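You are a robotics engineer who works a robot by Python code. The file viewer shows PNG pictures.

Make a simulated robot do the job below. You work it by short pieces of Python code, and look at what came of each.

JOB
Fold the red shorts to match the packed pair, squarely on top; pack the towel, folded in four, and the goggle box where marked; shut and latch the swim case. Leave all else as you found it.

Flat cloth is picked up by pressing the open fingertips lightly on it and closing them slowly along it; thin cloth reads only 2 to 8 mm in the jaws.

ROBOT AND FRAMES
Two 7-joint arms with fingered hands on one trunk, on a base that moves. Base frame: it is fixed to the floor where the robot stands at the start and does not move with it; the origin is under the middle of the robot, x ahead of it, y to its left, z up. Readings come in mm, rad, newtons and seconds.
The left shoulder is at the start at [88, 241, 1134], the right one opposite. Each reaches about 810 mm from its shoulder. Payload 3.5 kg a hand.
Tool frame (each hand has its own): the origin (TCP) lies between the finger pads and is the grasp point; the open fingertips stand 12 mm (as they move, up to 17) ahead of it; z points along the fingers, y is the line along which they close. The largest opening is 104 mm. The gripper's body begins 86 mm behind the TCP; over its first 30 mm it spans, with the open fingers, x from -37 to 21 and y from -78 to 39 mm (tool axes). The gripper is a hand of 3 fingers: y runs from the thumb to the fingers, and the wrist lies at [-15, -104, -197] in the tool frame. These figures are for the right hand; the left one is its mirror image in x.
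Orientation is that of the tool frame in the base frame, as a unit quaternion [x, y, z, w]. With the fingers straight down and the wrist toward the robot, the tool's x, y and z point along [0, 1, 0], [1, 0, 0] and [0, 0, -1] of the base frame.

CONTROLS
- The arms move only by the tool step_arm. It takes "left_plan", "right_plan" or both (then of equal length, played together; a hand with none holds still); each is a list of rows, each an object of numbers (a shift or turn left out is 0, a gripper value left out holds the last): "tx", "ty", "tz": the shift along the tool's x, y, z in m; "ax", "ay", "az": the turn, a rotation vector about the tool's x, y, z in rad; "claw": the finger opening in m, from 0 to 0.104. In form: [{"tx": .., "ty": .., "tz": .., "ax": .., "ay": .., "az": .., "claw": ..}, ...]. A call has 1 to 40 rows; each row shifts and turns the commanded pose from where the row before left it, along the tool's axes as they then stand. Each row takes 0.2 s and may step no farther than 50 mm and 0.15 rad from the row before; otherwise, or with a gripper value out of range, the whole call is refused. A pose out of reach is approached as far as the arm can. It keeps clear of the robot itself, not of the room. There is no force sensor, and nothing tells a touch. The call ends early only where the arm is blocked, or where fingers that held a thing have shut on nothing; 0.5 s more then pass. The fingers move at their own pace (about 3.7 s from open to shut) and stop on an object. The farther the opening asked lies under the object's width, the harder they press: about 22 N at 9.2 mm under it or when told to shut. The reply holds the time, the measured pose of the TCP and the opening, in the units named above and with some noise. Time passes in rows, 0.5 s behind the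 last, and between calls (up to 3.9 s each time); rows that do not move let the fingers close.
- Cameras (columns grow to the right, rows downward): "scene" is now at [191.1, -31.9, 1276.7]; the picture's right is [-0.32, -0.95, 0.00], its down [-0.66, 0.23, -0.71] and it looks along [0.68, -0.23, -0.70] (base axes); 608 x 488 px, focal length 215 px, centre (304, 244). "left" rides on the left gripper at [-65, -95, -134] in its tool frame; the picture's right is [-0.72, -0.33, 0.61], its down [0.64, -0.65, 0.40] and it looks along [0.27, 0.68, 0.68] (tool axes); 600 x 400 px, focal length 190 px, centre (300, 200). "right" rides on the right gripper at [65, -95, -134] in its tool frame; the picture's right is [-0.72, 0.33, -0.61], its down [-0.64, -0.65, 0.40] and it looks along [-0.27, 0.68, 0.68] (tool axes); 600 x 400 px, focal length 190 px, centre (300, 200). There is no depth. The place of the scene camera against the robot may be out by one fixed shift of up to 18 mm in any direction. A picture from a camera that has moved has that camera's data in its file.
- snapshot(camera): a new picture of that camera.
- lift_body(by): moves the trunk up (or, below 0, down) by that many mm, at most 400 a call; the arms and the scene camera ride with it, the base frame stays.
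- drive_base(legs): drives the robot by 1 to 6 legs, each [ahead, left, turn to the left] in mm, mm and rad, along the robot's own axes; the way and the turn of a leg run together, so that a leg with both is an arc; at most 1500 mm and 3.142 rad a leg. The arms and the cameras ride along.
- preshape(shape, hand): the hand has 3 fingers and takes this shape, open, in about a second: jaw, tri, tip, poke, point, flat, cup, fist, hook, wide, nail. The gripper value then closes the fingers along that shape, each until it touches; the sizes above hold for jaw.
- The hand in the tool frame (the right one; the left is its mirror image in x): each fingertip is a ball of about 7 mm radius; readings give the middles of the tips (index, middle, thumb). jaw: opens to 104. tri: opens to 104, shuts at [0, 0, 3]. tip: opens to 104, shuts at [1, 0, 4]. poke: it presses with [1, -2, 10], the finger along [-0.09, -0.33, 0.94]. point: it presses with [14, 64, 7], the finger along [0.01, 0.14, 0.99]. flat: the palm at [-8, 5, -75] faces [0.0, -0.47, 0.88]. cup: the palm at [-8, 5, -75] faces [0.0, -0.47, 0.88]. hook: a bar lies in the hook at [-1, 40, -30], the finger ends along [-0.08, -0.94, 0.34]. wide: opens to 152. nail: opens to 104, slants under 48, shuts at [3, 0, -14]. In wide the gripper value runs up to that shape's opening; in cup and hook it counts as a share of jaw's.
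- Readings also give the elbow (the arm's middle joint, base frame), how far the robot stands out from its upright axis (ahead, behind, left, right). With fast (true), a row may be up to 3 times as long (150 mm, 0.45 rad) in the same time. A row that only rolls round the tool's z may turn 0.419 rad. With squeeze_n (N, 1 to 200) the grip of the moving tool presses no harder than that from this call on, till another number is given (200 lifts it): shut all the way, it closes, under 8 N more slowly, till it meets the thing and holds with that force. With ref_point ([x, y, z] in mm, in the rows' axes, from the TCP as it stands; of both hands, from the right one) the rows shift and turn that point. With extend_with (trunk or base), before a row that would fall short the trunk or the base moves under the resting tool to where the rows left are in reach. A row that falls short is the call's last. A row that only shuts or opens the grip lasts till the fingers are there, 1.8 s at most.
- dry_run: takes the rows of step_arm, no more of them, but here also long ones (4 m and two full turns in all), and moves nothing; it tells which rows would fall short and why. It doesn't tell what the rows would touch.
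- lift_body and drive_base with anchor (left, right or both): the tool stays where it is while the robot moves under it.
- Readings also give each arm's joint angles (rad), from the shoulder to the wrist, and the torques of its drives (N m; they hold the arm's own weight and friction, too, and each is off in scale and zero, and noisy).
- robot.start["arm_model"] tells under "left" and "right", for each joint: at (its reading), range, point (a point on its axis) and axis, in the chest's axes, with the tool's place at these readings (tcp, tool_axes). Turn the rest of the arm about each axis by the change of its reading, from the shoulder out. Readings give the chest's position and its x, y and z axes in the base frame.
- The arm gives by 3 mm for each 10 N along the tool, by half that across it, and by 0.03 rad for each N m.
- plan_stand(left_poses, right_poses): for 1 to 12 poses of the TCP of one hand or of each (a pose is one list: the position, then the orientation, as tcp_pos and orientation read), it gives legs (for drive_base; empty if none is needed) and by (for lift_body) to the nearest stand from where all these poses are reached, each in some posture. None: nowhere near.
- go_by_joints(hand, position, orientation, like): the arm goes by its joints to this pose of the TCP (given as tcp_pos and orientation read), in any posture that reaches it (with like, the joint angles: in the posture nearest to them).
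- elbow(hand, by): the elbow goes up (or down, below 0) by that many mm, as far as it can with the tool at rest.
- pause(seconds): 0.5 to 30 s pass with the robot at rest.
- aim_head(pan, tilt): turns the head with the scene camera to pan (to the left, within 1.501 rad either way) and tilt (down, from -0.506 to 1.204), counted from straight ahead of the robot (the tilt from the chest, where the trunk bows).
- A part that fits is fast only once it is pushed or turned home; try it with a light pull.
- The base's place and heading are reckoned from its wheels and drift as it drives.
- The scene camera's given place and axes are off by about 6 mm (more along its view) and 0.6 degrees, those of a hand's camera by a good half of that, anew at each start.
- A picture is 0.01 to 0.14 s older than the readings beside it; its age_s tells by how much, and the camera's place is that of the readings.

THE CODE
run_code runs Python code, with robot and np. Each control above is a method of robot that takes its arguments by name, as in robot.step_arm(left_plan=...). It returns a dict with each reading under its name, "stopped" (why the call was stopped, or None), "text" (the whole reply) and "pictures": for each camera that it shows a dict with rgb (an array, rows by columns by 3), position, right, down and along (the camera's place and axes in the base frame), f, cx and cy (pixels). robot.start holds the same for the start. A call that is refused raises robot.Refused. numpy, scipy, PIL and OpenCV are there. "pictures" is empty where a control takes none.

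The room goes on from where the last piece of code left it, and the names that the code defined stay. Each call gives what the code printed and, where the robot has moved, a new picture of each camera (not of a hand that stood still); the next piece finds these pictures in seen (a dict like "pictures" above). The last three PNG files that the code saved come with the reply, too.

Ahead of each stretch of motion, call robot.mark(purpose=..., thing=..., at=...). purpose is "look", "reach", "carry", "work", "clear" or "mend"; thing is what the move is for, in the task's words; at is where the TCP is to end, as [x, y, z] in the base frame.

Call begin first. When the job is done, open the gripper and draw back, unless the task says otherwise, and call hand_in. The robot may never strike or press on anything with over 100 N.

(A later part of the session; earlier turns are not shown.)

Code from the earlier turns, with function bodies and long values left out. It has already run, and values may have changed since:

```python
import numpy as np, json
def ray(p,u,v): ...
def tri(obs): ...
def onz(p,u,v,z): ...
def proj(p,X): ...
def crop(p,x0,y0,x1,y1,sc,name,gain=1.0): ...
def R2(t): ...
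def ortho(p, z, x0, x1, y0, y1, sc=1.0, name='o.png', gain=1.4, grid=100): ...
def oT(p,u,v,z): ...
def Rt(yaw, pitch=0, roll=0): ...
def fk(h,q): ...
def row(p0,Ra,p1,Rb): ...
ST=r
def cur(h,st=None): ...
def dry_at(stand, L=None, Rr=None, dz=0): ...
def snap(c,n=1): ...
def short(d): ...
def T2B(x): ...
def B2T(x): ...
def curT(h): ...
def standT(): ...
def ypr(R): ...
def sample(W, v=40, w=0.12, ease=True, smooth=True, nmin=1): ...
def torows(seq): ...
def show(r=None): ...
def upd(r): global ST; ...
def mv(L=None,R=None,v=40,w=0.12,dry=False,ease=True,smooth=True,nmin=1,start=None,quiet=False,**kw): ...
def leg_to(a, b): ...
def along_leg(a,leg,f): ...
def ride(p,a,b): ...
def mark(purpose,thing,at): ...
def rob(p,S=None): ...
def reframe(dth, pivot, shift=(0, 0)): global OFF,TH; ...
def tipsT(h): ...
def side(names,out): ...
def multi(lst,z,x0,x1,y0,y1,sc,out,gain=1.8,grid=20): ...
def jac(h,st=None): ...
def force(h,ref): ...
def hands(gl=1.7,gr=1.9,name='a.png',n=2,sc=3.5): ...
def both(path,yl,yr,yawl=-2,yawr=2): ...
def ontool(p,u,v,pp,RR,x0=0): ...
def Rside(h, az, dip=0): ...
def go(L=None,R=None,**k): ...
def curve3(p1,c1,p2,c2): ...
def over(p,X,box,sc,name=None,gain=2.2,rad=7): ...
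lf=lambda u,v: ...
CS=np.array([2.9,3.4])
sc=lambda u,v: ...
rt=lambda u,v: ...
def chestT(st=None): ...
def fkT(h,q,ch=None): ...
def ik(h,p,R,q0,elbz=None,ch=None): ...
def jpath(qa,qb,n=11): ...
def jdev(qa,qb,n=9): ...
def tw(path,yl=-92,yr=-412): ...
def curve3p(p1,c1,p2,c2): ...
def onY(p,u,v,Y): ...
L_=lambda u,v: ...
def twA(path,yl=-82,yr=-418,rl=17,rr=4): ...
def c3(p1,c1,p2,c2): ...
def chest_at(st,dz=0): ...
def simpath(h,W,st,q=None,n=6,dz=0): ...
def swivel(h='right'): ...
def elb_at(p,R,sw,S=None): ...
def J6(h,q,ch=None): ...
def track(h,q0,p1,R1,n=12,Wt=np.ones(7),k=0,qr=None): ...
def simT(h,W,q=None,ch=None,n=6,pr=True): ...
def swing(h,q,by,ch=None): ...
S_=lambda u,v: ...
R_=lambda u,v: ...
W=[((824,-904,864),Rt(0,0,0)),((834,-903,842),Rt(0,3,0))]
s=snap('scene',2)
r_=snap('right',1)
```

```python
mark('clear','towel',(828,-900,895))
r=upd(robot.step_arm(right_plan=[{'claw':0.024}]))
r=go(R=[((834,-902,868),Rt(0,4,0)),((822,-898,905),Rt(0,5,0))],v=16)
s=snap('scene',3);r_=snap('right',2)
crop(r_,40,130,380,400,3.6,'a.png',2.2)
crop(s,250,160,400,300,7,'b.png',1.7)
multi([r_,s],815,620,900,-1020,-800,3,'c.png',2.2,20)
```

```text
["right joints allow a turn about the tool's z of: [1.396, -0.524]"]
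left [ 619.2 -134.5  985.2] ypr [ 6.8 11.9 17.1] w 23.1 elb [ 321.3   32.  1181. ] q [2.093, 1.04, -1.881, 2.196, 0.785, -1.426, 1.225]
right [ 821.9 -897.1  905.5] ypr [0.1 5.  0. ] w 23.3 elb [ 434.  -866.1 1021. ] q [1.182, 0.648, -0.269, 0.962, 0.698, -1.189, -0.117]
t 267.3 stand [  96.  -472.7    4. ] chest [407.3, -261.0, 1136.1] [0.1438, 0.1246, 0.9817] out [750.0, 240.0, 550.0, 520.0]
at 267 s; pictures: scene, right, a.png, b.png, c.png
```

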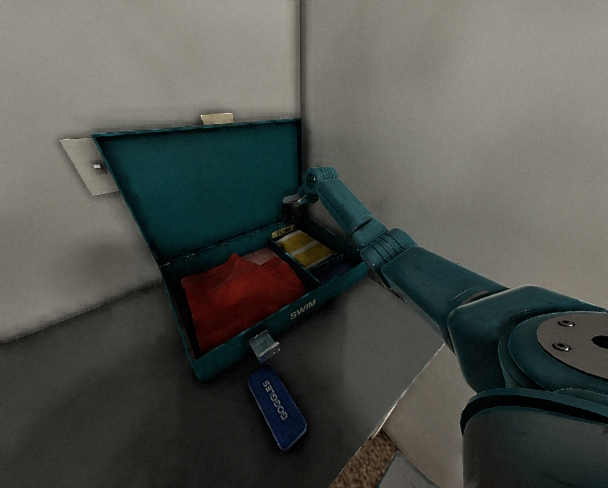

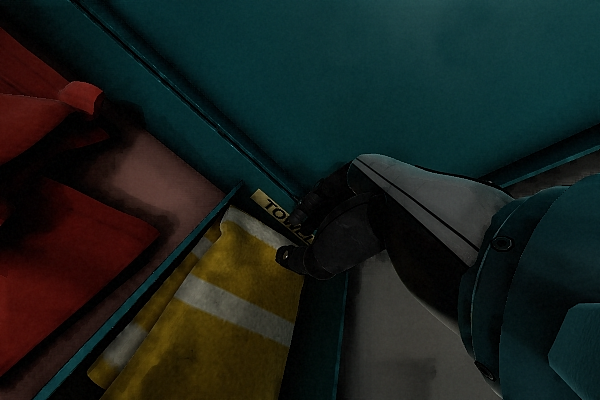

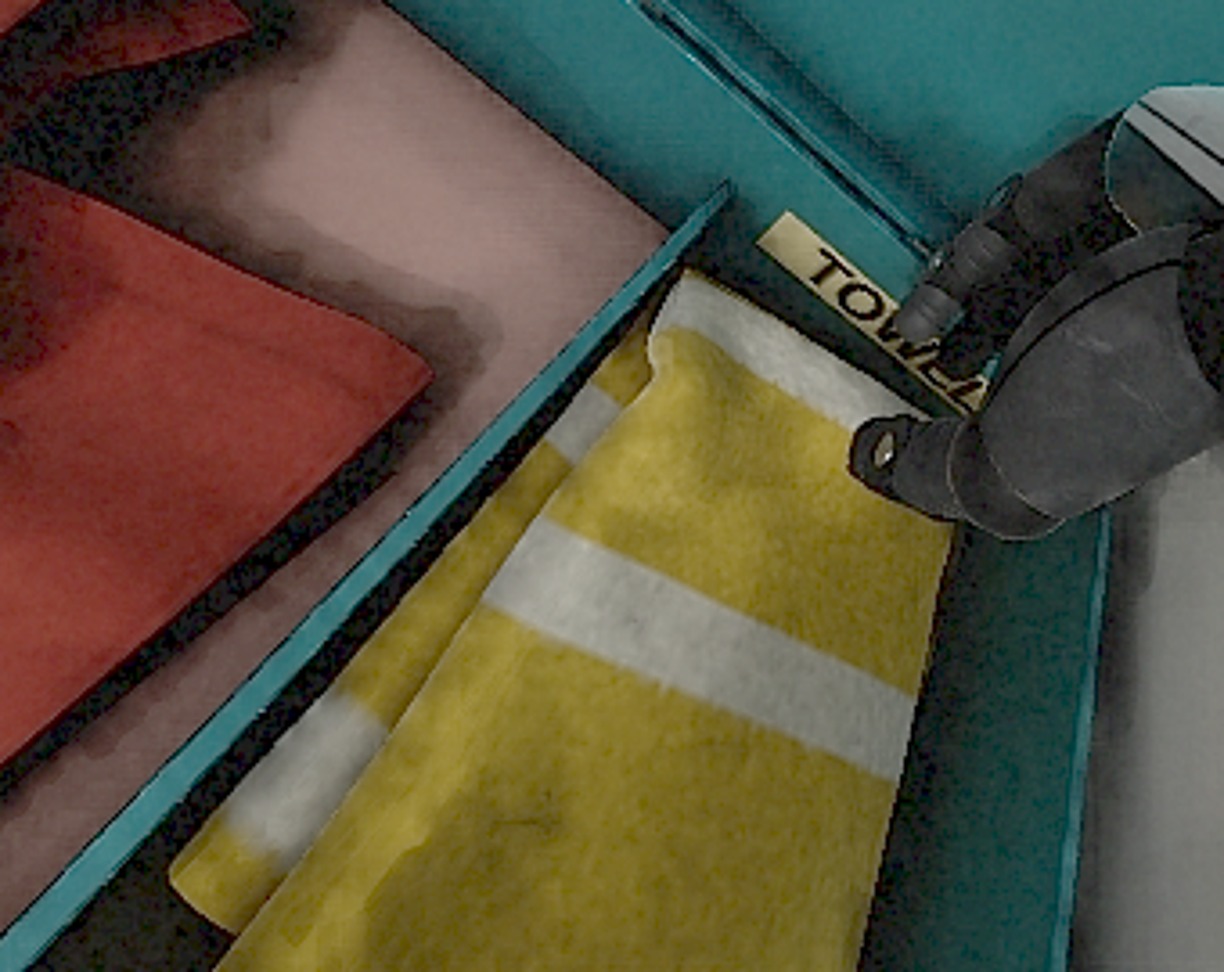

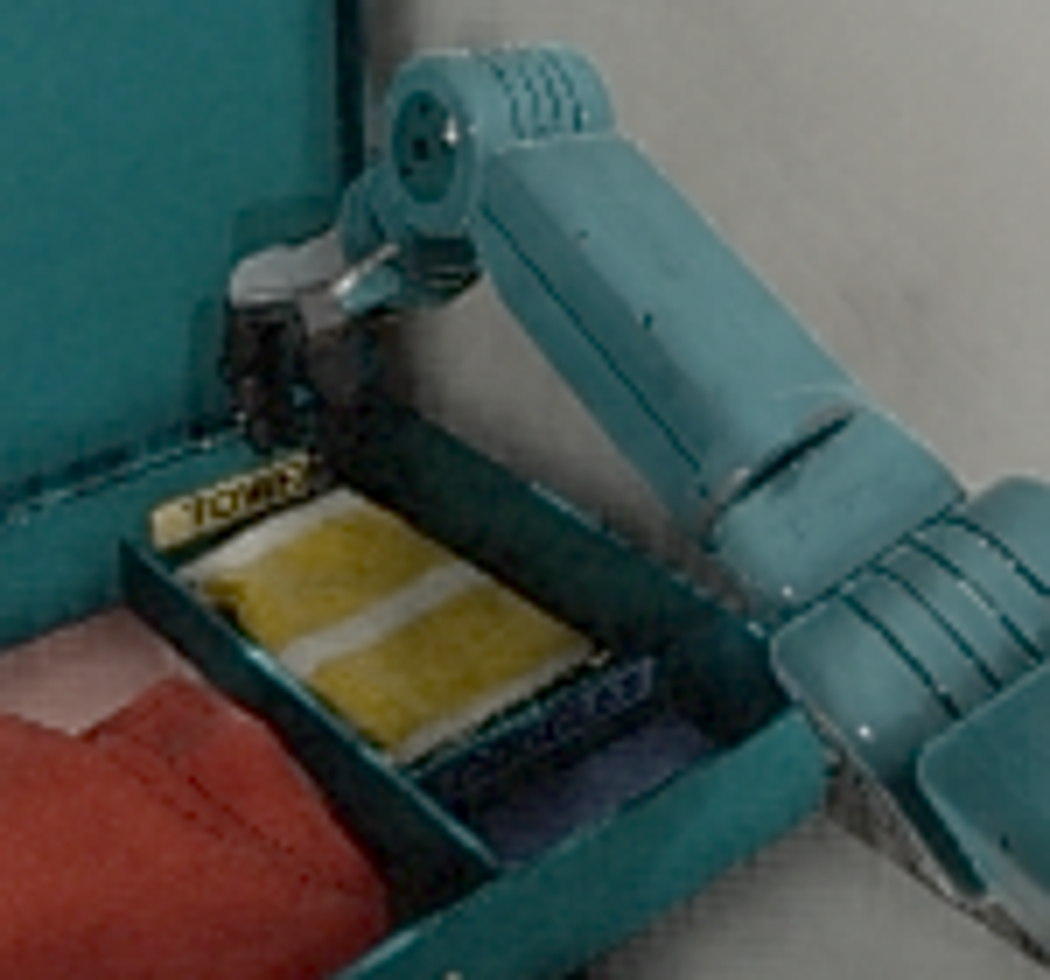

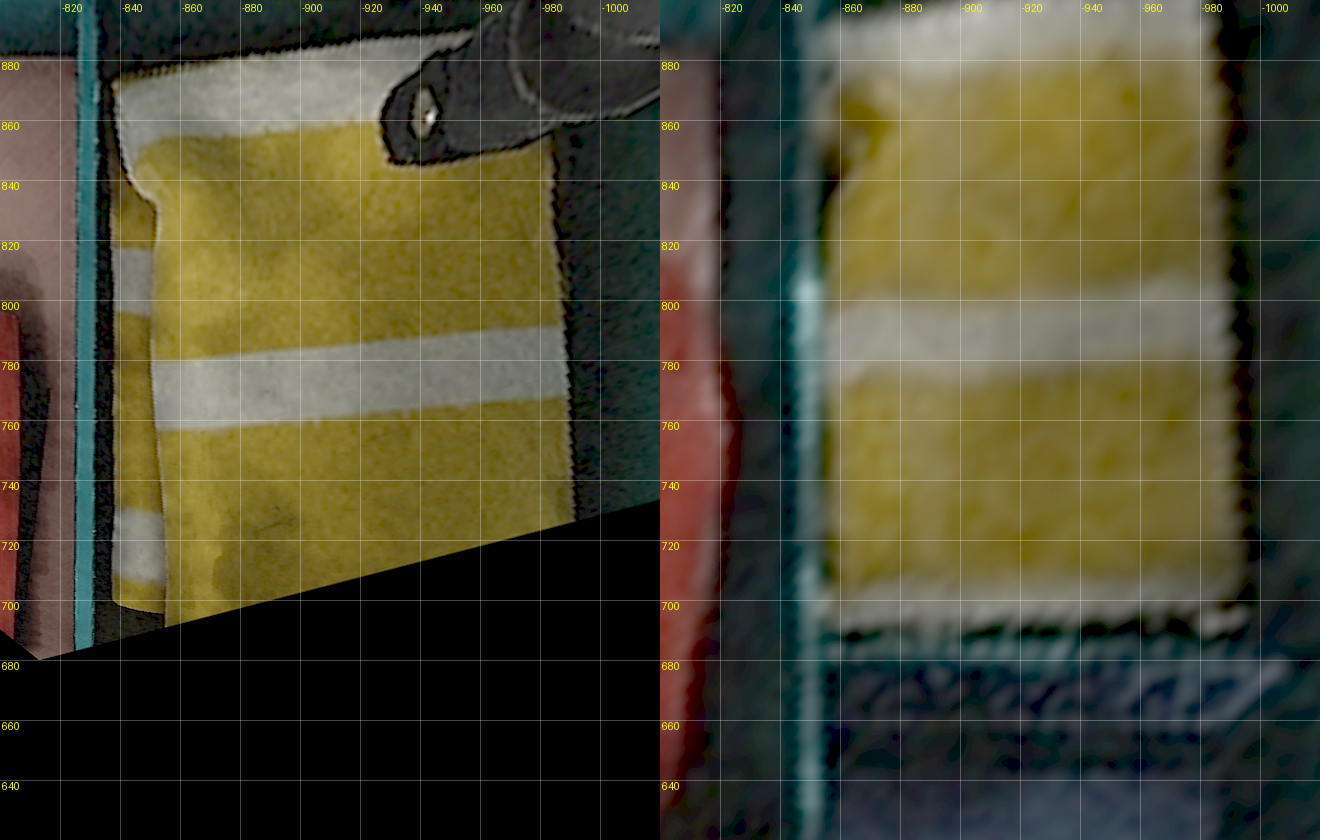

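```python
G=[((715,-860,950),Rt(12,-3,0)),((560,-690,950),Rt(60,-3,0)),((445,-588,900),Rt(90,0,0)),((440,-584,826),Rt(90,0,0)),((470,-620,940),Rt(80,0,0)),((560,-800,950),Rt(30,0,0)),((608,-915,930),Rt(0,-8,0)),((608,-915,845),Rt(0,-8,0))]
q=simT('right',G)
print('lowered');q1=swing('right',np.array(ST['right_joint angles']),-30);simT('right',G,q=q1);
print('left stand');ch=chest_at((80,-400,0));simT('right',G[3:],q=simT('right',G[:4],pr=False),ch=ch);
```

```text
r [ 715 -860  950] [ 1.   0.8 -0.2  1.5  0.9 -1.6 -0. ] err 0 elb [ 388. -910. 1007.] wr [ 626. -894. 1153.]
r [ 560 -690  950] [ 0.8  0.8 -0.2  2.1  1.4 -1.8 -0.2] err 0 elb [ 359. -905.  967.] wr [ 526. -779. 1153.]
r [ 445 -588  900] [ 0.6  0.7 -0.3  2.4  1.4 -1.7 -0.3] err 0 elb [ 340. -871.  918.] wr [ 460. -692. 1097.]
r [ 440 -584  826] [ 0.4  0.7 -0.4  2.4  1.2 -1.6 -0.5] err 0 elb [ 290. -876.  898.] wr [ 455. -688. 1023.]
r [ 470 -620  940] [ 0.7  0.7 -0.2  2.4  1.5 -1.8 -0.2] err 0 elb [ 351. -888.  941.] wr [ 467. -725. 1137.]
r [ 560 -800  950] [ 0.4  0.9  0.3  2.2  1.2 -1.7 -0. ] err 0 elb [ 280. -947.  966.] wr [ 477. -865. 1147.]
r [ 608 -915  930] [ 0.5  1.   0.2  1.8  1.  -1.7  0.2] err 0 elb [ 295. -958.  993.] wr [ 532. -930. 1140.]
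r [ 608 -915  845] [ 0.3  0.9  0.2  1.8  0.9 -1.5  0.1] err 0 elb [ 270. -943.  957.] wr [ 532. -930. 1055.]
lowered
r [ 715 -860  950] [ 1.   0.4  0.3  1.5  0.4 -1.9 -0.4] err 0 elb [ 431. -818.  967.] wr [ 626. -894. 1153.]
r [ 560 -690  950] [ 0.8  0.2  0.2  2.1  0.8 -2.4 -0.5] err 0 elb [ 398. -749.  905.] wr [ 526. -779. 1153.]
r [ 445 -588  900] [ 0.5 -0.   0.   2.4  1.  -2.4 -0.7] err 0 elb [ 322. -689.  854.] wr [ 460. -692. 1097.]
r [ 440 -584  826] [ 0.3  0.1 -0.   2.4  0.9 -2.1 -0.9] err 0 elb [ 251. -716.  833.] wr [ 455. -688. 1023.]
r [ 470 -620  940] [ 0.7 -0.   0.2  2.4  1.1 -2.5 -0.5] err 0 elb [ 367. -691.  878.] wr [ 467. -725. 1137.]
r [ 560 -800  950] [ 0.7  0.3  0.5  2.2  0.7 -2.3 -0.4] err 0 elb [ 371. -797.  898.] wr [ 477. -865. 1147.]
r [ 608 -915  930] [ 0.8  0.5  0.5  1.8  0.4 -2.1 -0.3] err 0 elb [ 376. -843.  925.] wr [ 532. -930. 1140.]
r [ 608 -915  845] [ 0.6  0.4  0.6  1.8  0.4 -1.9 -0.4] err 0 elb [ 336. -822.  887.] wr [ 532. -930. 1055.]
left stand
r [ 440 -584  826] [ 0.4  0.8 -0.3  2.2  1.4 -1.6 -0.8] err 0 elb [ 245. -840.  918.] wr [ 455. -688. 1023.]
r [ 470 -620  940] [ 0.7  0.8 -0.1  2.2  1.6 -1.7 -0.5] err 0 elb [ 293. -858.  962.] wr [ 467. -725. 1137.]
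r [ 560 -800  950] [ 0.5  1.   0.2  1.9  1.3 -1.6 -0.2] err 0 elb [ 246. -898.  993.] wr [ 477. -865. 1147.]
r [ 608 -915  930] [ 0.8  1.  -0.1  1.5  1.  -1.6 -0. ] err 0 elb [ 282. -897. 1018.] wr [ 532. -930. 1140.]
r [ 608 -915  845] [ 0.6  1.  -0.   1.5  1.  -1.4 -0.1] err 0 elb [ 264. -888.  986.] wr [ 532. -930. 1055.]
at 267 s; pictures: none, as the robot has not moved
```

```python
stA=(75,-398,0);ch=chest_at(stA);q0=np.array(ST['right_joint angles']);print(fkT('right',q0,ch)[0],fkT('right',q0,ch)[2][[0,3]].round(),fkT('left',np.array(ST['left_joint angles']),ch)[2][[0,3]].round())
q=simT('right',G+[((610,-900,960),Rt(0,5,0)),((750,-780,1150),Rt(0,40,0)),((850,-740,1270),Rt(0,55,0)),((920,-740,1250),Rt(0,55,0)),((760,-740,1225),Rt(0,55,0)),((600,-740,1090),Rt(0,55,0)),((530,-740,900),Rt(0,50,0))],ch=ch)
crop(s,170,100,270,140,12,'a.png',1.6)
crop(s,235,315,320,460,7,'b.png',1.8)
```

```text
[ 769.8 -871.8  906. ] [[ 165. -571. 1132.]
 [ 386. -814. 1021.]] [[ 165. -224. 1132.]
 [ 335.   90. 1181.]]
r [ 715 -860  950] [ 1.2  0.7 -0.3  1.1  0.9 -1.5 -0.3] err 0 elb [ 377. -834. 1040.] wr [ 626. -894. 1153.]
r [ 560 -690  950] [ 0.8  0.8 -0.1  1.9  1.4 -1.8 -0.5] err 0 elb [ 319. -848.  977.] wr [ 526. -779. 1153.]
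r [ 445 -588  900] [ 0.6  0.7 -0.2  2.2  1.5 -1.8 -0.6] err 0 elb [ 283. -828.  928.] wr [ 460. -692. 1097.]
r [ 440 -584  826] [ 0.4  0.7 -0.2  2.2  1.3 -1.6 -0.8] err 0 elb [ 240. -824.  905.] wr [ 455. -688. 1023.]
r [ 470 -620  940] [ 0.7  0.8 -0.1  2.2  1.6 -1.8 -0.5] err 0 elb [ 295. -841.  949.] wr [ 467. -725. 1137.]
r [ 560 -800  950] [ 0.6  0.9  0.2  1.9  1.3 -1.6 -0.2] err 0 elb [ 255. -883.  978.] wr [ 477. -865. 1147.]
r [ 608 -915  930] [ 0.8  1.  -0.   1.5  1.  -1.6 -0.1] err 0 elb [ 289. -885. 1009.] wr [ 532. -930. 1140.]
r [ 608 -915  845] [ 0.6  0.9  0.   1.4  0.9 -1.4 -0.1] err 0 elb [ 270. -875.  975.] wr [ 532. -930. 1055.]
r [ 610 -900  960] [ 0.6  1.   0.2  1.7  1.  -1.5 -0. ] err 0 elb [ 256. -891.  993.] wr [ 489. -915. 1147.]
r [ 750 -780 1150] [ 1.1  0.7 -0.1  1.7  0.6 -1.2  0.2] err 0 elb [ 370. -829. 1017.] wr [ 543. -795. 1234.]
r [ 850 -740 1270] [ 1.5  0.5 -0.3  1.2  0.5 -0.9  0.1] err 0 elb [ 438. -763. 1092.] wr [ 628. -755. 1298.]
r [ 920 -740 1250] [ 1.7  0.3 -0.3  0.7  0.5 -0.6 -0.1] err 0 elb [ 455. -727. 1143.] wr [ 698. -755. 1278.]
r [ 760 -740 1225] [ 1.2  0.6 -0.1  1.8  0.5 -1.1  0.3] err 0 elb [ 390. -807. 1021.] wr [ 538. -755. 1253.]
r [ 600 -740 1090] [ 0.3  0.7  0.3  2.5  0.4 -1.   0.4] err 0 elb [ 214. -832.  905.] wr [ 378. -755. 1118.]
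r [ 530 -740  900] [-0.4  0.4  0.3  2.4  0.3 -0.4  0.2] err 0 elb [  39. -760.  886.] wr [ 312. -755.  947.]
at 267 s; pictures: a.png, b.png
```

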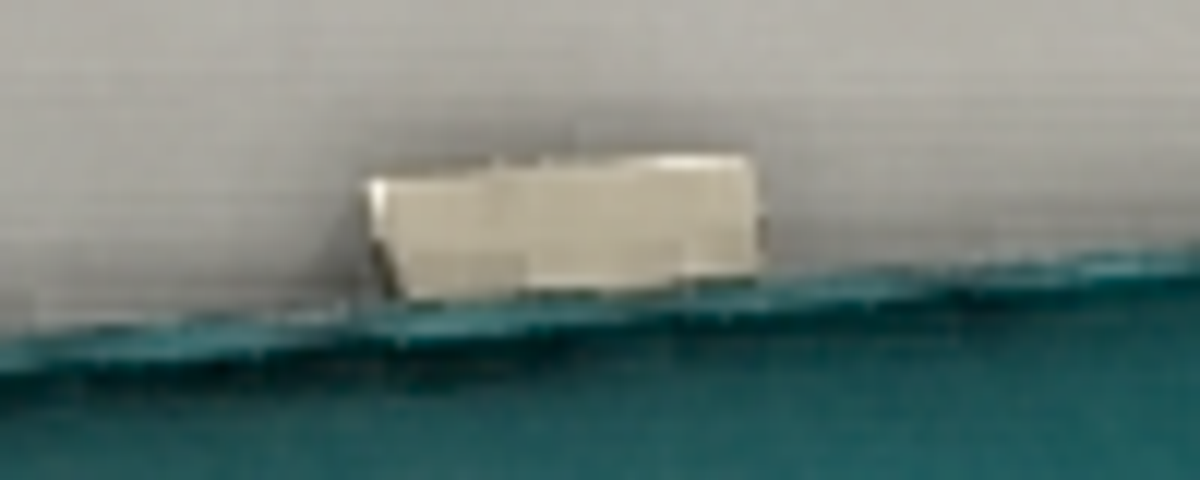

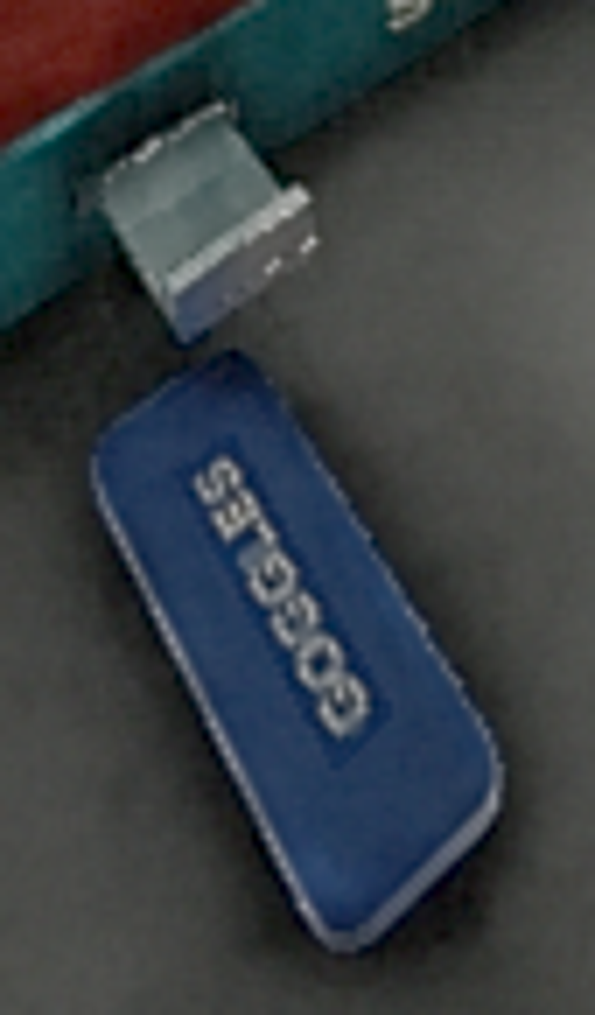

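```python
mark('reach','goggle box',(440,-584,826))
leg=leg_to(standT(),stA);print(leg)
r=upd(robot.drive_base(legs=[leg]));show(r)
if not r.get('stopped'):
    r=go(R=[((670,-845,945),Rt(8,-3,0),74)],v=34)
s=snap('scene',3);r_=snap('right',3)
crop(r_,0,60,420,400,3,'a.png',2.2)
multi([r_],848,540,900,-1020,-780,3,'b.png',2.4,20)
multi([r_],815,540,900,-1020,-780,3,'c.png',2.4,20)
```

```text
[-18.41406572707961, 75.39993728425891, -0.06899999999999995]
left [620.5 -98.4 985.3] ypr [ 2.8 11.9 17.2] w 23.1 elb [ 334.9   88.3 1181. ] q [2.093, 1.04, -1.881, 2.196, 0.785, -1.426, 1.225]
right [ 771.  -873.1  904.6] ypr [-3.7  4.9  0.1] w 23.3 elb [ 386.1 -815.  1021. ] q [1.182, 0.646, -0.271, 0.958, 0.698, -1.187, -0.119]
t 268.8 stand [  76.7 -400.4    0. ] chest [350.3, -219.0, 1136.0] [0.1523, 0.1143, 0.9817] out [750.0, 240.0, 550.0, 520.0]
["right joints allow a turn about the tool's z of: [2.269, -1.047]"]
left [620.4 -97.7 985.2] ypr [ 2.9 11.8 17.1] w 23.1 elb [ 334.9   88.3 1181. ] q [2.093, 1.04, -1.881, 2.196, 0.785, -1.426, 1.225]
right [ 669.7 -844.9  944.9] ypr [ 8.  -2.9  0. ] w 74.1 elb [ 335.6 -857.1 1009. ] q [0.998, 0.827, -0.176, 1.438, 0.92, -1.566, -0.093]
t 270.3 stand [  76.6 -400.     0. ] chest [349.8, -218.6, 1136.1] [0.152, 0.1145, 0.9817] out [670.0, 240.0, 550.0, 540.0]
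at 270 s; pictures: scene, right, left, a.png, b.png, c.png
```

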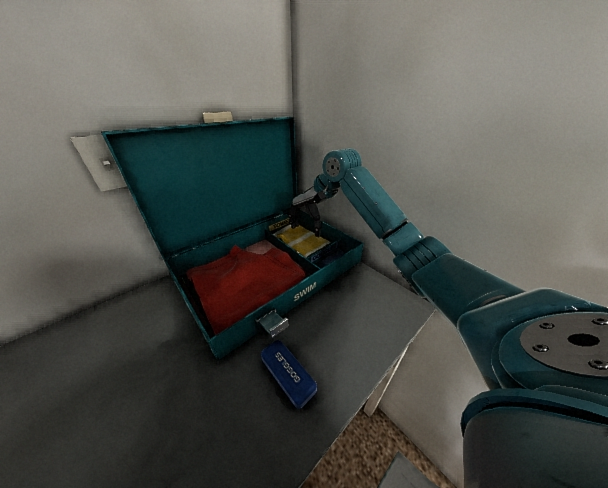

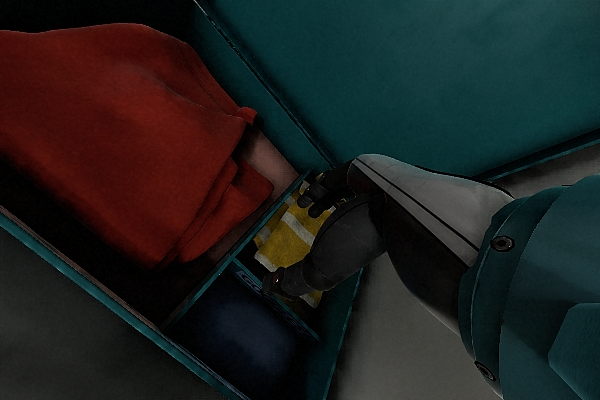

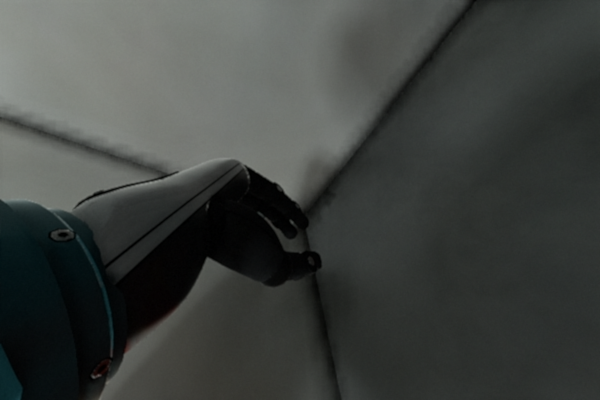

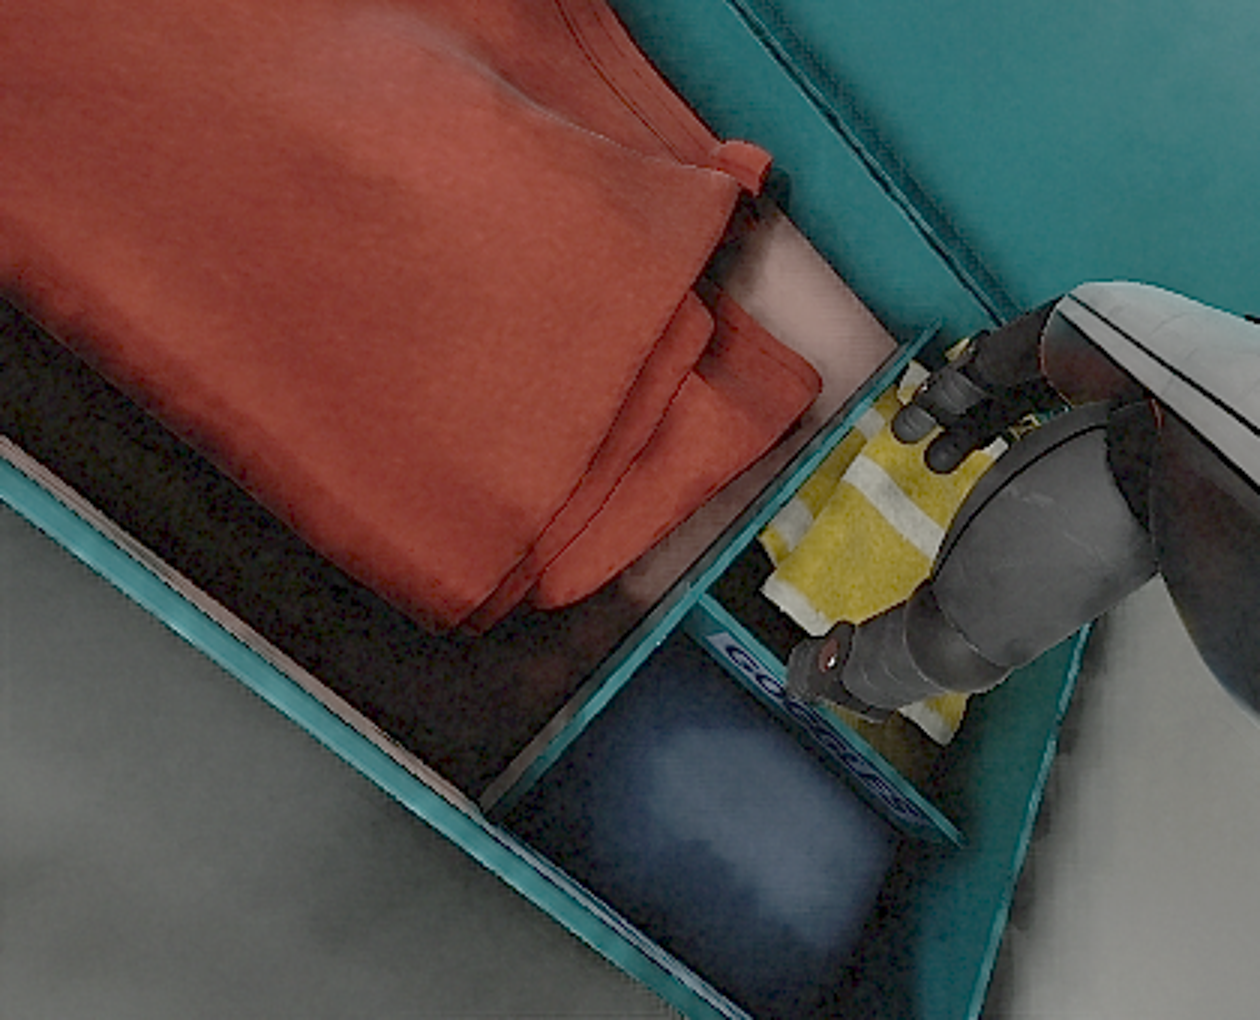

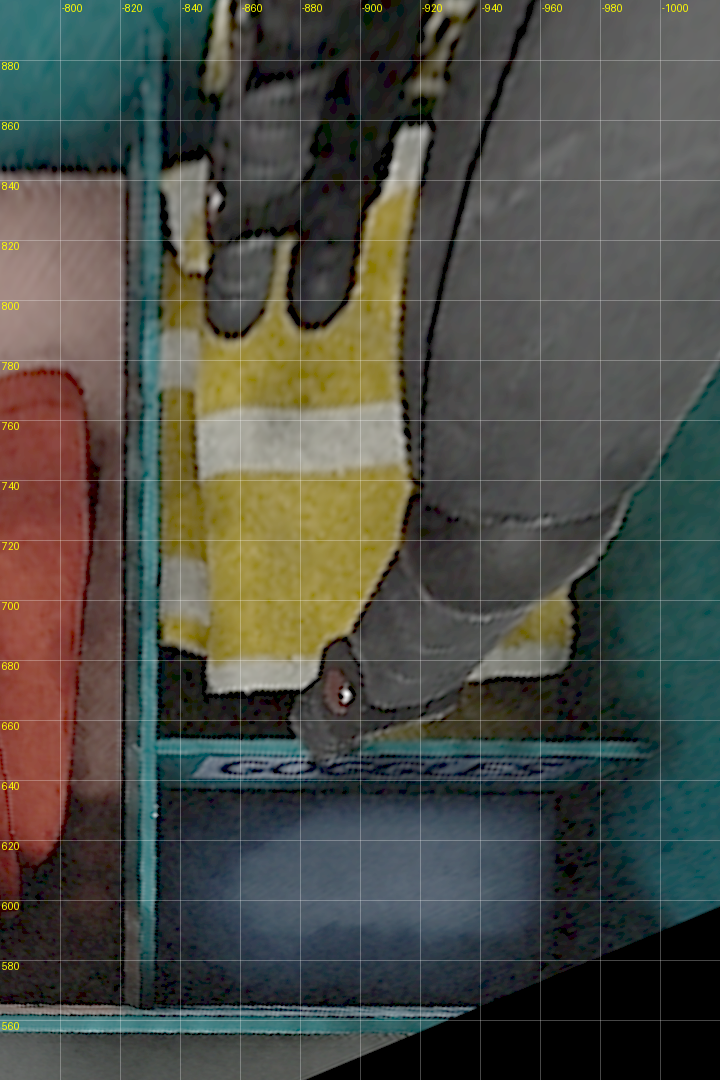

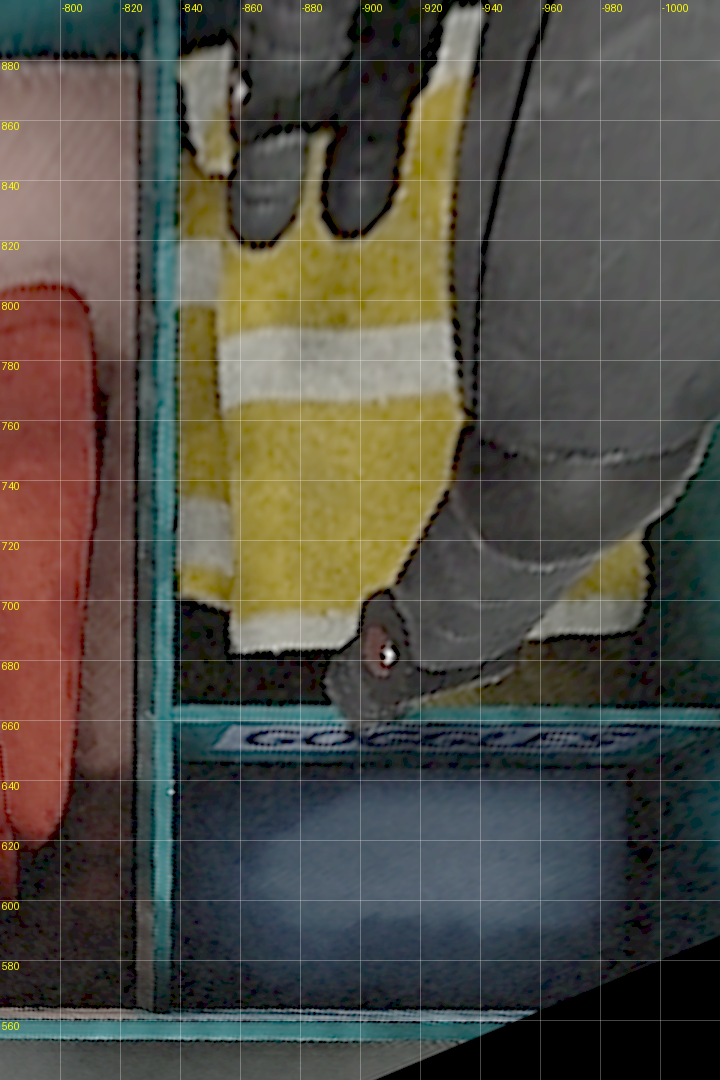

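```python
W=[((535,-690,955),Rt(55,-2,0),78),((440,-592,925),Rt(88,0,0),78),((434,-584,872),Rt(90,0,0),78)]
simT('right',W)
Rc=r_
r=go(R=W,v=38,w=0.13)
s=snap('scene',3);r_=snap('right',3)
crop(r_,130,120,450,400,3.8,'a.png',2.2)
multi([r_,s],831,340,580,-680,-500,3.5,'b.png',2.2,20)
```

```text
r [ 535 -690  955] [ 0.7  0.8 -0.1  2.   1.4 -1.7 -0.3] err 0 elb [ 295. -864.  975.] wr [ 491. -779. 1156.]
r [ 440 -592  925] [ 0.7  0.7 -0.2  2.3  1.6 -1.8 -0.5] err 0 elb [ 291. -837.  941.] wr [ 451. -697. 1122.]
r [ 434 -584  872] [ 0.5  0.7 -0.2  2.3  1.4 -1.7 -0.6] err 0 elb [ 262. -833.  920.] wr [ 449. -688. 1069.]
["right joints allow a turn about the tool's z of: [0.524, -3.142]"]
left [620.4 -97.7 985.3] ypr [ 2.9 12.  17.1] w 23.1 elb [ 334.9   88.3 1181. ] q [2.094, 1.04, -1.881, 2.196, 0.785, -1.426, 1.225]
right [ 433.9 -583.3  871.6] ypr [89.9 -0.   0.3] w 78.1 elb [ 263.3 -845.2  932. ] q [0.518, 0.778, -0.278, 2.283, 1.473, -1.634, -0.625]
t 273.4 stand [  76.6 -400.     0. ] chest [349.9, -218.5, 1135.6] [0.1523, 0.1148, 0.9816] out [590.0, 240.0, 550.0, 520.0]
at 273 s; pictures: scene, right, a.png, b.png
```

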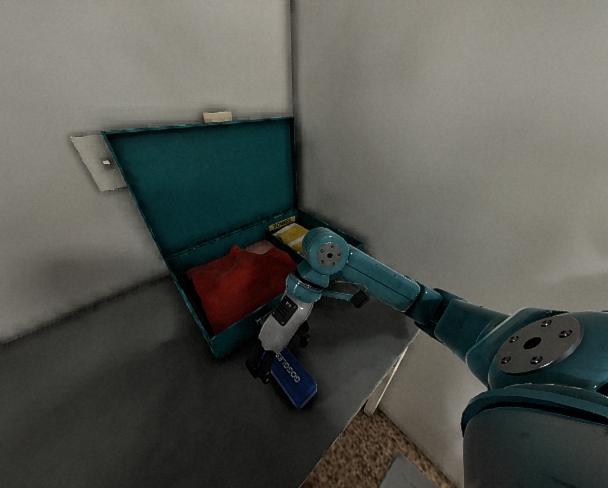

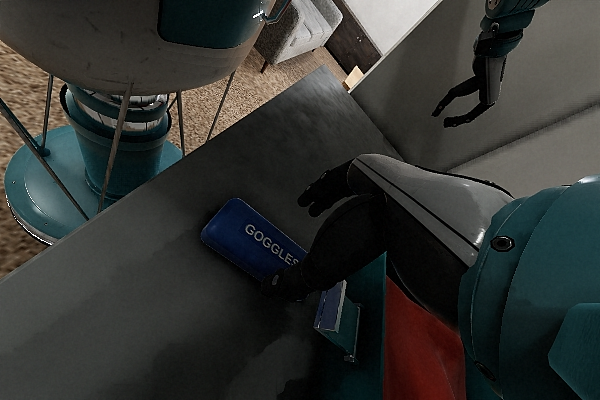

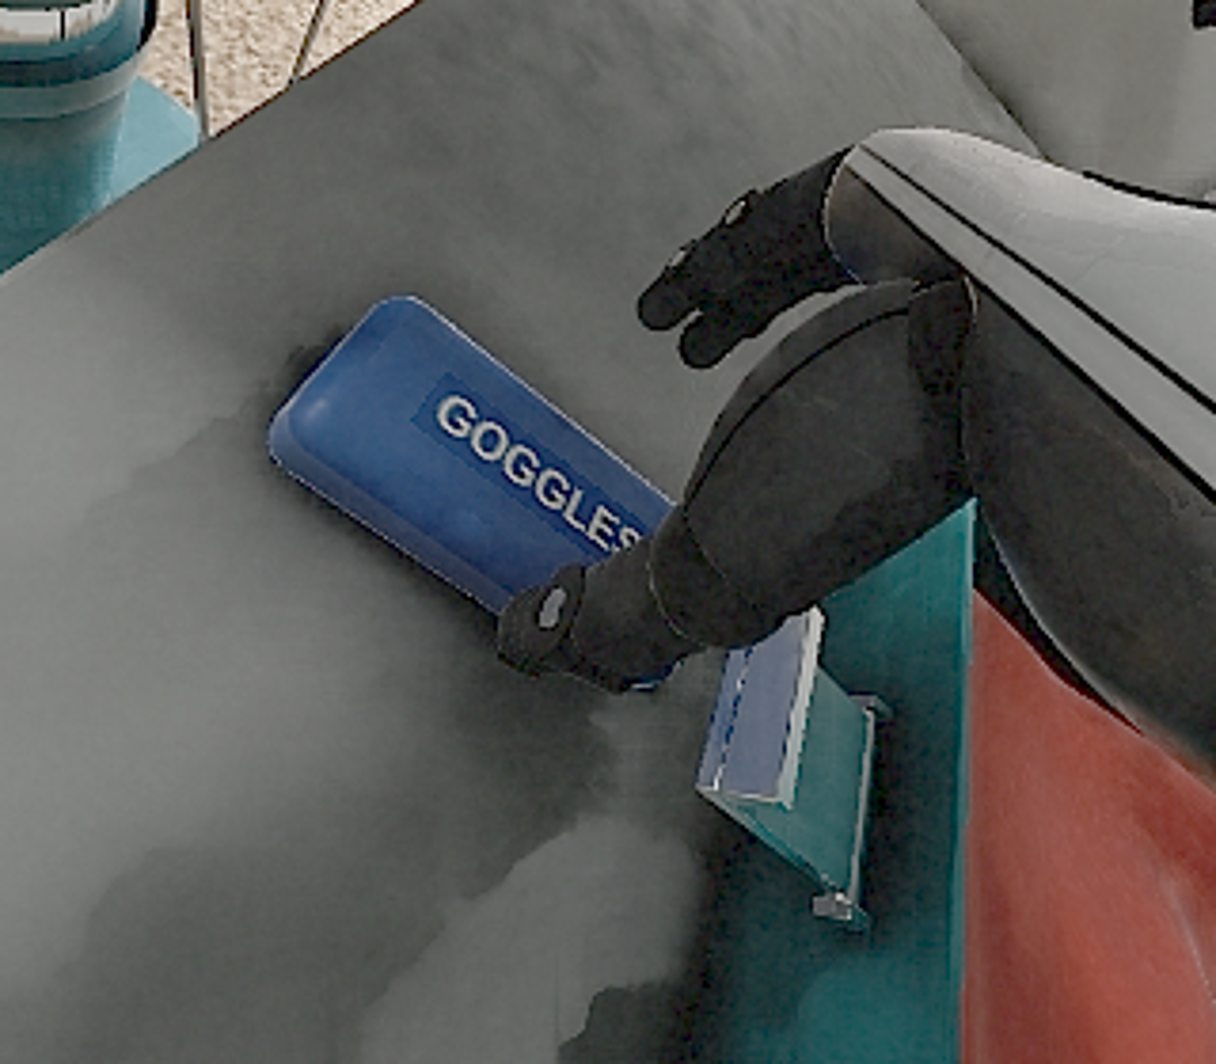

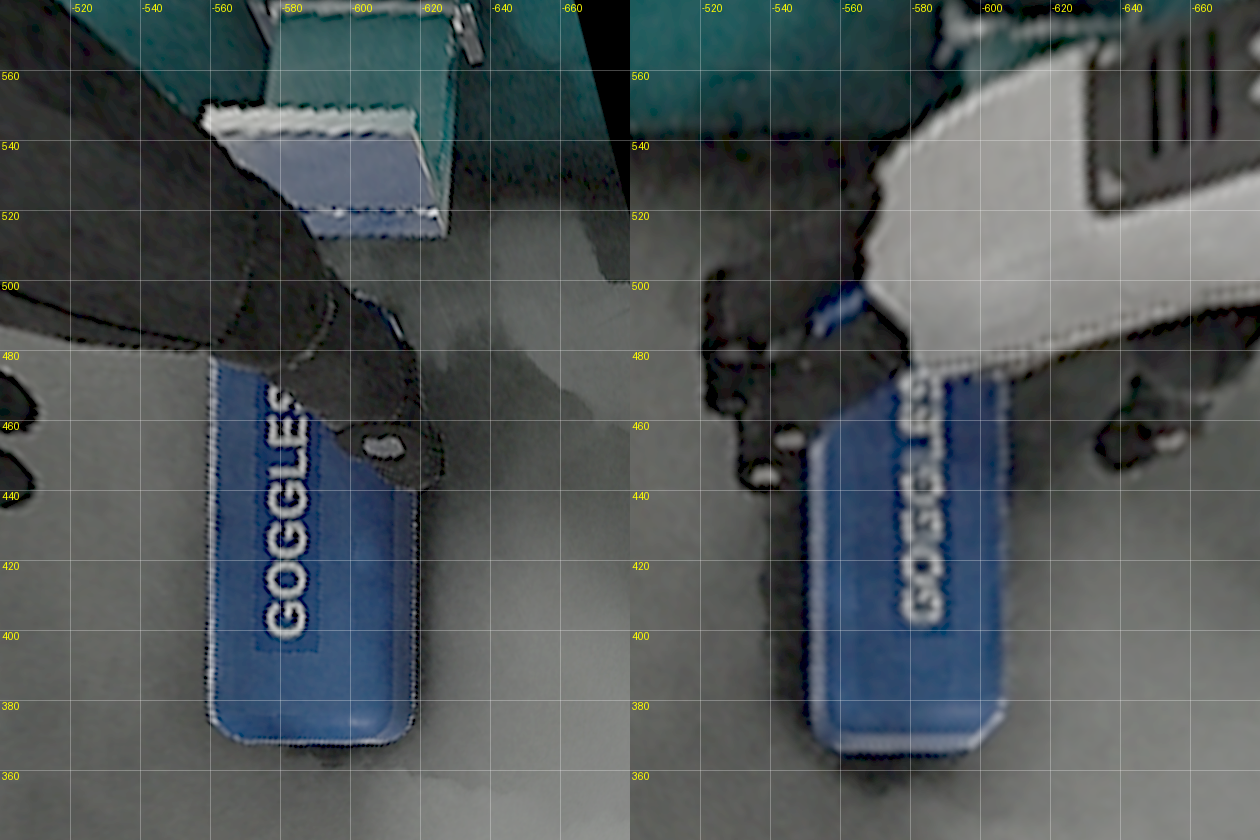

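```python
Rg=r_;Sg=s
print('latch by constant Y=-637:',[onY(r_,130+u/3.8,120+v/3.8,-637)[[0,2]].round().tolist() for u,v in[(700,790),(715,795),(780,800),(792,805),(850,905),(820,905)]])
print('case front bottom',oT(r_,130+720/3.8,120+900/3.8,798).round(),'rim',oT(r_,130+962/3.8,120+900/3.8,880).round())
Rp=Rt(90,-2,-7)
P=[((402,-582.5,860),Rp),((402,-582.5,824),Rp)]
C=[((385,-582.5,832),Rp),((368,-590,880),Rp),((420,-680,945),Rt(65,-3,-7)),((545,-830,955),Rt(15,-4,-3)),((618,-885,925),Rt(0,-4,4)),((618,-885,861),Rt(0,-4,8))]
simT('right',P+C);mv(R=P+C,dry=True)
```

```text
latch by constant Y=-637: [[487.0, 864.0], [489.0, 867.0], [488.0, 886.0], [490.0, 888.0], [552.0, 853.0], [557.0, 838.0]]
case front bottom [ 559. -640.  798.] rim [ 557. -631.  880.]
r [ 402. -582.  860.] [ 0.3  0.8 -0.2  2.5  1.3 -1.5 -0.6] err 0 elb [ 222. -860.  932.] wr [ 393. -680. 1061.]
r [ 402. -582.  824.] [ 0.2  0.8 -0.2  2.4  1.2 -1.5 -0.7] err 0 elb [ 201. -857.  924.] wr [ 393. -680. 1025.]
r [ 385. -582.  832.] [ 0.2  0.9 -0.2  2.5  1.2 -1.5 -0.7] err 0 elb [ 191. -863.  929.] wr [ 376. -680. 1033.]
r [ 368 -590  880] [ 0.2  0.9 -0.1  2.6  1.4 -1.5 -0.6] err 0 elb [ 202. -878.  949.] wr [ 359. -687. 1081.]
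r [ 420 -680  945] [ 0.2  1.1  0.4  2.5  1.6 -1.6 -0.3] err 0 elb [ 191. -906.  991.] wr [ 372. -761. 1148.]
r [ 545 -830  955] [ 0.4  1.2  0.2  2.   1.3 -1.5  0.1] err 0 elb [ 217. -921. 1034.] wr [ 459. -858. 1160.]
r [ 618 -885  925] [ 0.8  1.1 -0.1  1.6  1.1 -1.4  0.1] err 0 elb [ 269. -901. 1020.] wr [ 527. -914. 1128.]
r [ 618 -885  861] [ 0.6  1.  -0.1  1.5  1.1 -1.3  0. ] err 0 elb [ 258. -893.  995.] wr [ 527. -927. 1061.]
21 rows: right hand would fall short: row 4, 5, 6 (row 4: joint 4 at its end (1 is at the shoulder); short by 23.0 mm and 0.0 rad; another posture of the arm reaches the last pose; with extend_with the robot looks for a place from which the rows are in reach)
at 273 s; pictures: scene
```

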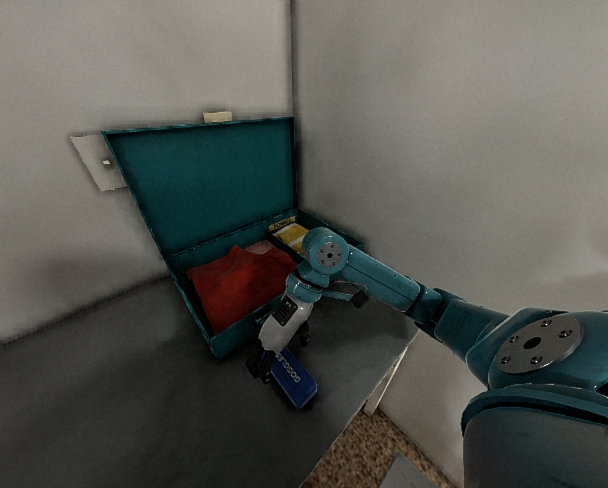

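```python
Rp=Rt(90,-3,1)
P=[((404,-582.5,850),Rp),((403,-582.5,824),Rp)]
C=[((402,-592,834),Rt(86,-3,1)),((415,-655,838),Rt(60,-4,1)),((462,-735,900),Rt(35,-5,1)),((535,-820,950),Rt(12,-5,2)),((618,-883,932),Rt(0,-3,7)),((618,-883,862),Rt(0,-3,13))]
simT('right',P+C);mv(R=P+C,dry=True)
```

```text
r [ 404. -582.  850.] [ 0.4  0.8 -0.3  2.4  1.4 -1.6 -0.6] err 0 elb [ 242. -851.  929.] wr [ 422. -676. 1052.]
r [ 403. -582.  824.] [ 0.3  0.8 -0.3  2.3  1.3 -1.6 -0.7] err 0 elb [ 227. -850.  923.] wr [ 421. -676. 1026.]
r [ 402 -592  834] [ 0.3  0.8 -0.3  2.4  1.4 -1.6 -0.6] err 0 elb [ 220. -858.  929.] wr [ 414. -687. 1036.]
r [ 415 -655  838] [ 0.   0.9  0.1  2.4  1.3 -1.4 -0.4] err 0 elb [ 161. -883.  952.] wr [ 386. -743. 1042.]
r [ 462 -735  900] [ 0.1  1.   0.4  2.3  1.3 -1.5 -0.1] err 0 elb [ 173. -901.  979.] wr [ 401. -800. 1105.]
r [ 535 -820  950] [ 0.4  1.2  0.2  2.   1.3 -1.5  0.1] err 0 elb [ 213. -920. 1028.] wr [ 455. -860. 1155.]
r [ 618 -883  932] [ 0.7  1.1 -0.1  1.5  1.2 -1.4  0.1] err 0 elb [ 267. -903. 1022.] wr [ 524. -922. 1131.]
r [ 618 -883  862] [ 0.6  1.  -0.   1.4  1.2 -1.3 -0. ] err 0 elb [ 256. -893.  992.] wr [ 524. -942. 1056.]
20 rows: every row is in reach
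at 273 s; pictures: scene
```

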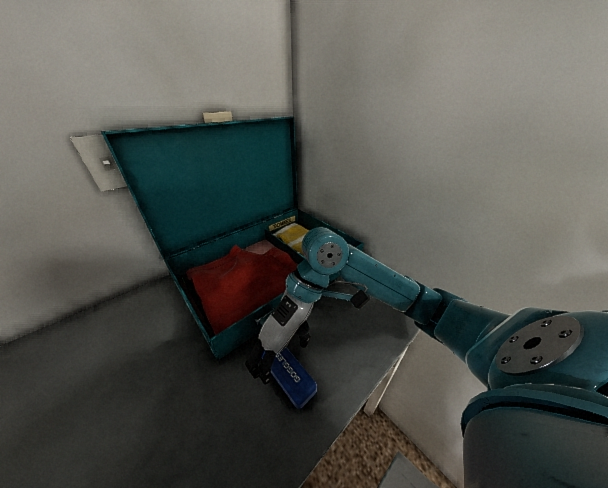

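```python
Rp=Rt(90,0,1)
mark('reach','goggle box',(404,-582.5,822.5))
r=go(R=[((407,-582.5,848),Rp),((404,-582.5,822.5),Rp)],v=18)
if r is not None and not r.get('stopped'):
    r=upd(robot.step_arm(right_plan=[{'claw':0.040}]));show(r);print(tipsT('right'))
s=snap('scene',3);r_=snap('right',3)
crop(r_,130,120,450,400,3.8,'a.png',2.2);crop(s,230,290,370,420,7,'b.png',1.8)
```

```text
["right joints allow a turn about the tool's z of: [0.524, -3.84]"]
left [620.4 -97.7 985.3] ypr [ 2.9 12.  17.1] w 23.1 elb [ 334.9   88.3 1181. ] q [2.094, 1.04, -1.881, 2.196, 0.785, -1.426, 1.225]
right [ 404.4 -583.1  822.7] ypr [90.2 -0.1  0.9] w 78.1 elb [ 218.7 -853.   923. ] q [0.311, 0.812, -0.279, 2.321, 1.375, -1.522, -0.716]
t 275.0 stand [  76.6 -400.     0. ] chest [349.9, -218.5, 1135.6] [0.1523, 0.1148, 0.9816] out [590.0, 240.0, 550.0, 530.0]
["right joints allow a turn about the tool's z of: [0.524, -3.84]"]
left [620.4 -97.7 985.3] ypr [ 2.9 12.  17.1] w 23.1 elb [ 334.9   88.3 1181. ] q [2.094, 1.04, -1.881, 2.196, 0.785, -1.426, 1.225]
right [ 404.4 -583.1  822.9] ypr [90.2 -0.1  0.9] w 43.6 elb [ 218.7 -853.   923. ] q [0.311, 0.812, -0.279, 2.323, 1.375, -1.522, -0.716]
t 276.6 stand [  76.6 -400.     0. ] chest [349.9, -218.5, 1135.6] [0.1523, 0.1148, 0.9816] out [590.0, 240.0, 550.0, 530.0]
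[[ 399.1 -553.4  818.7]
 [ 415.4 -553.8  819.2]
 [ 404.8 -614.2  820.4]]
at 277 s; pictures: scene, right, a.png, b.png
```

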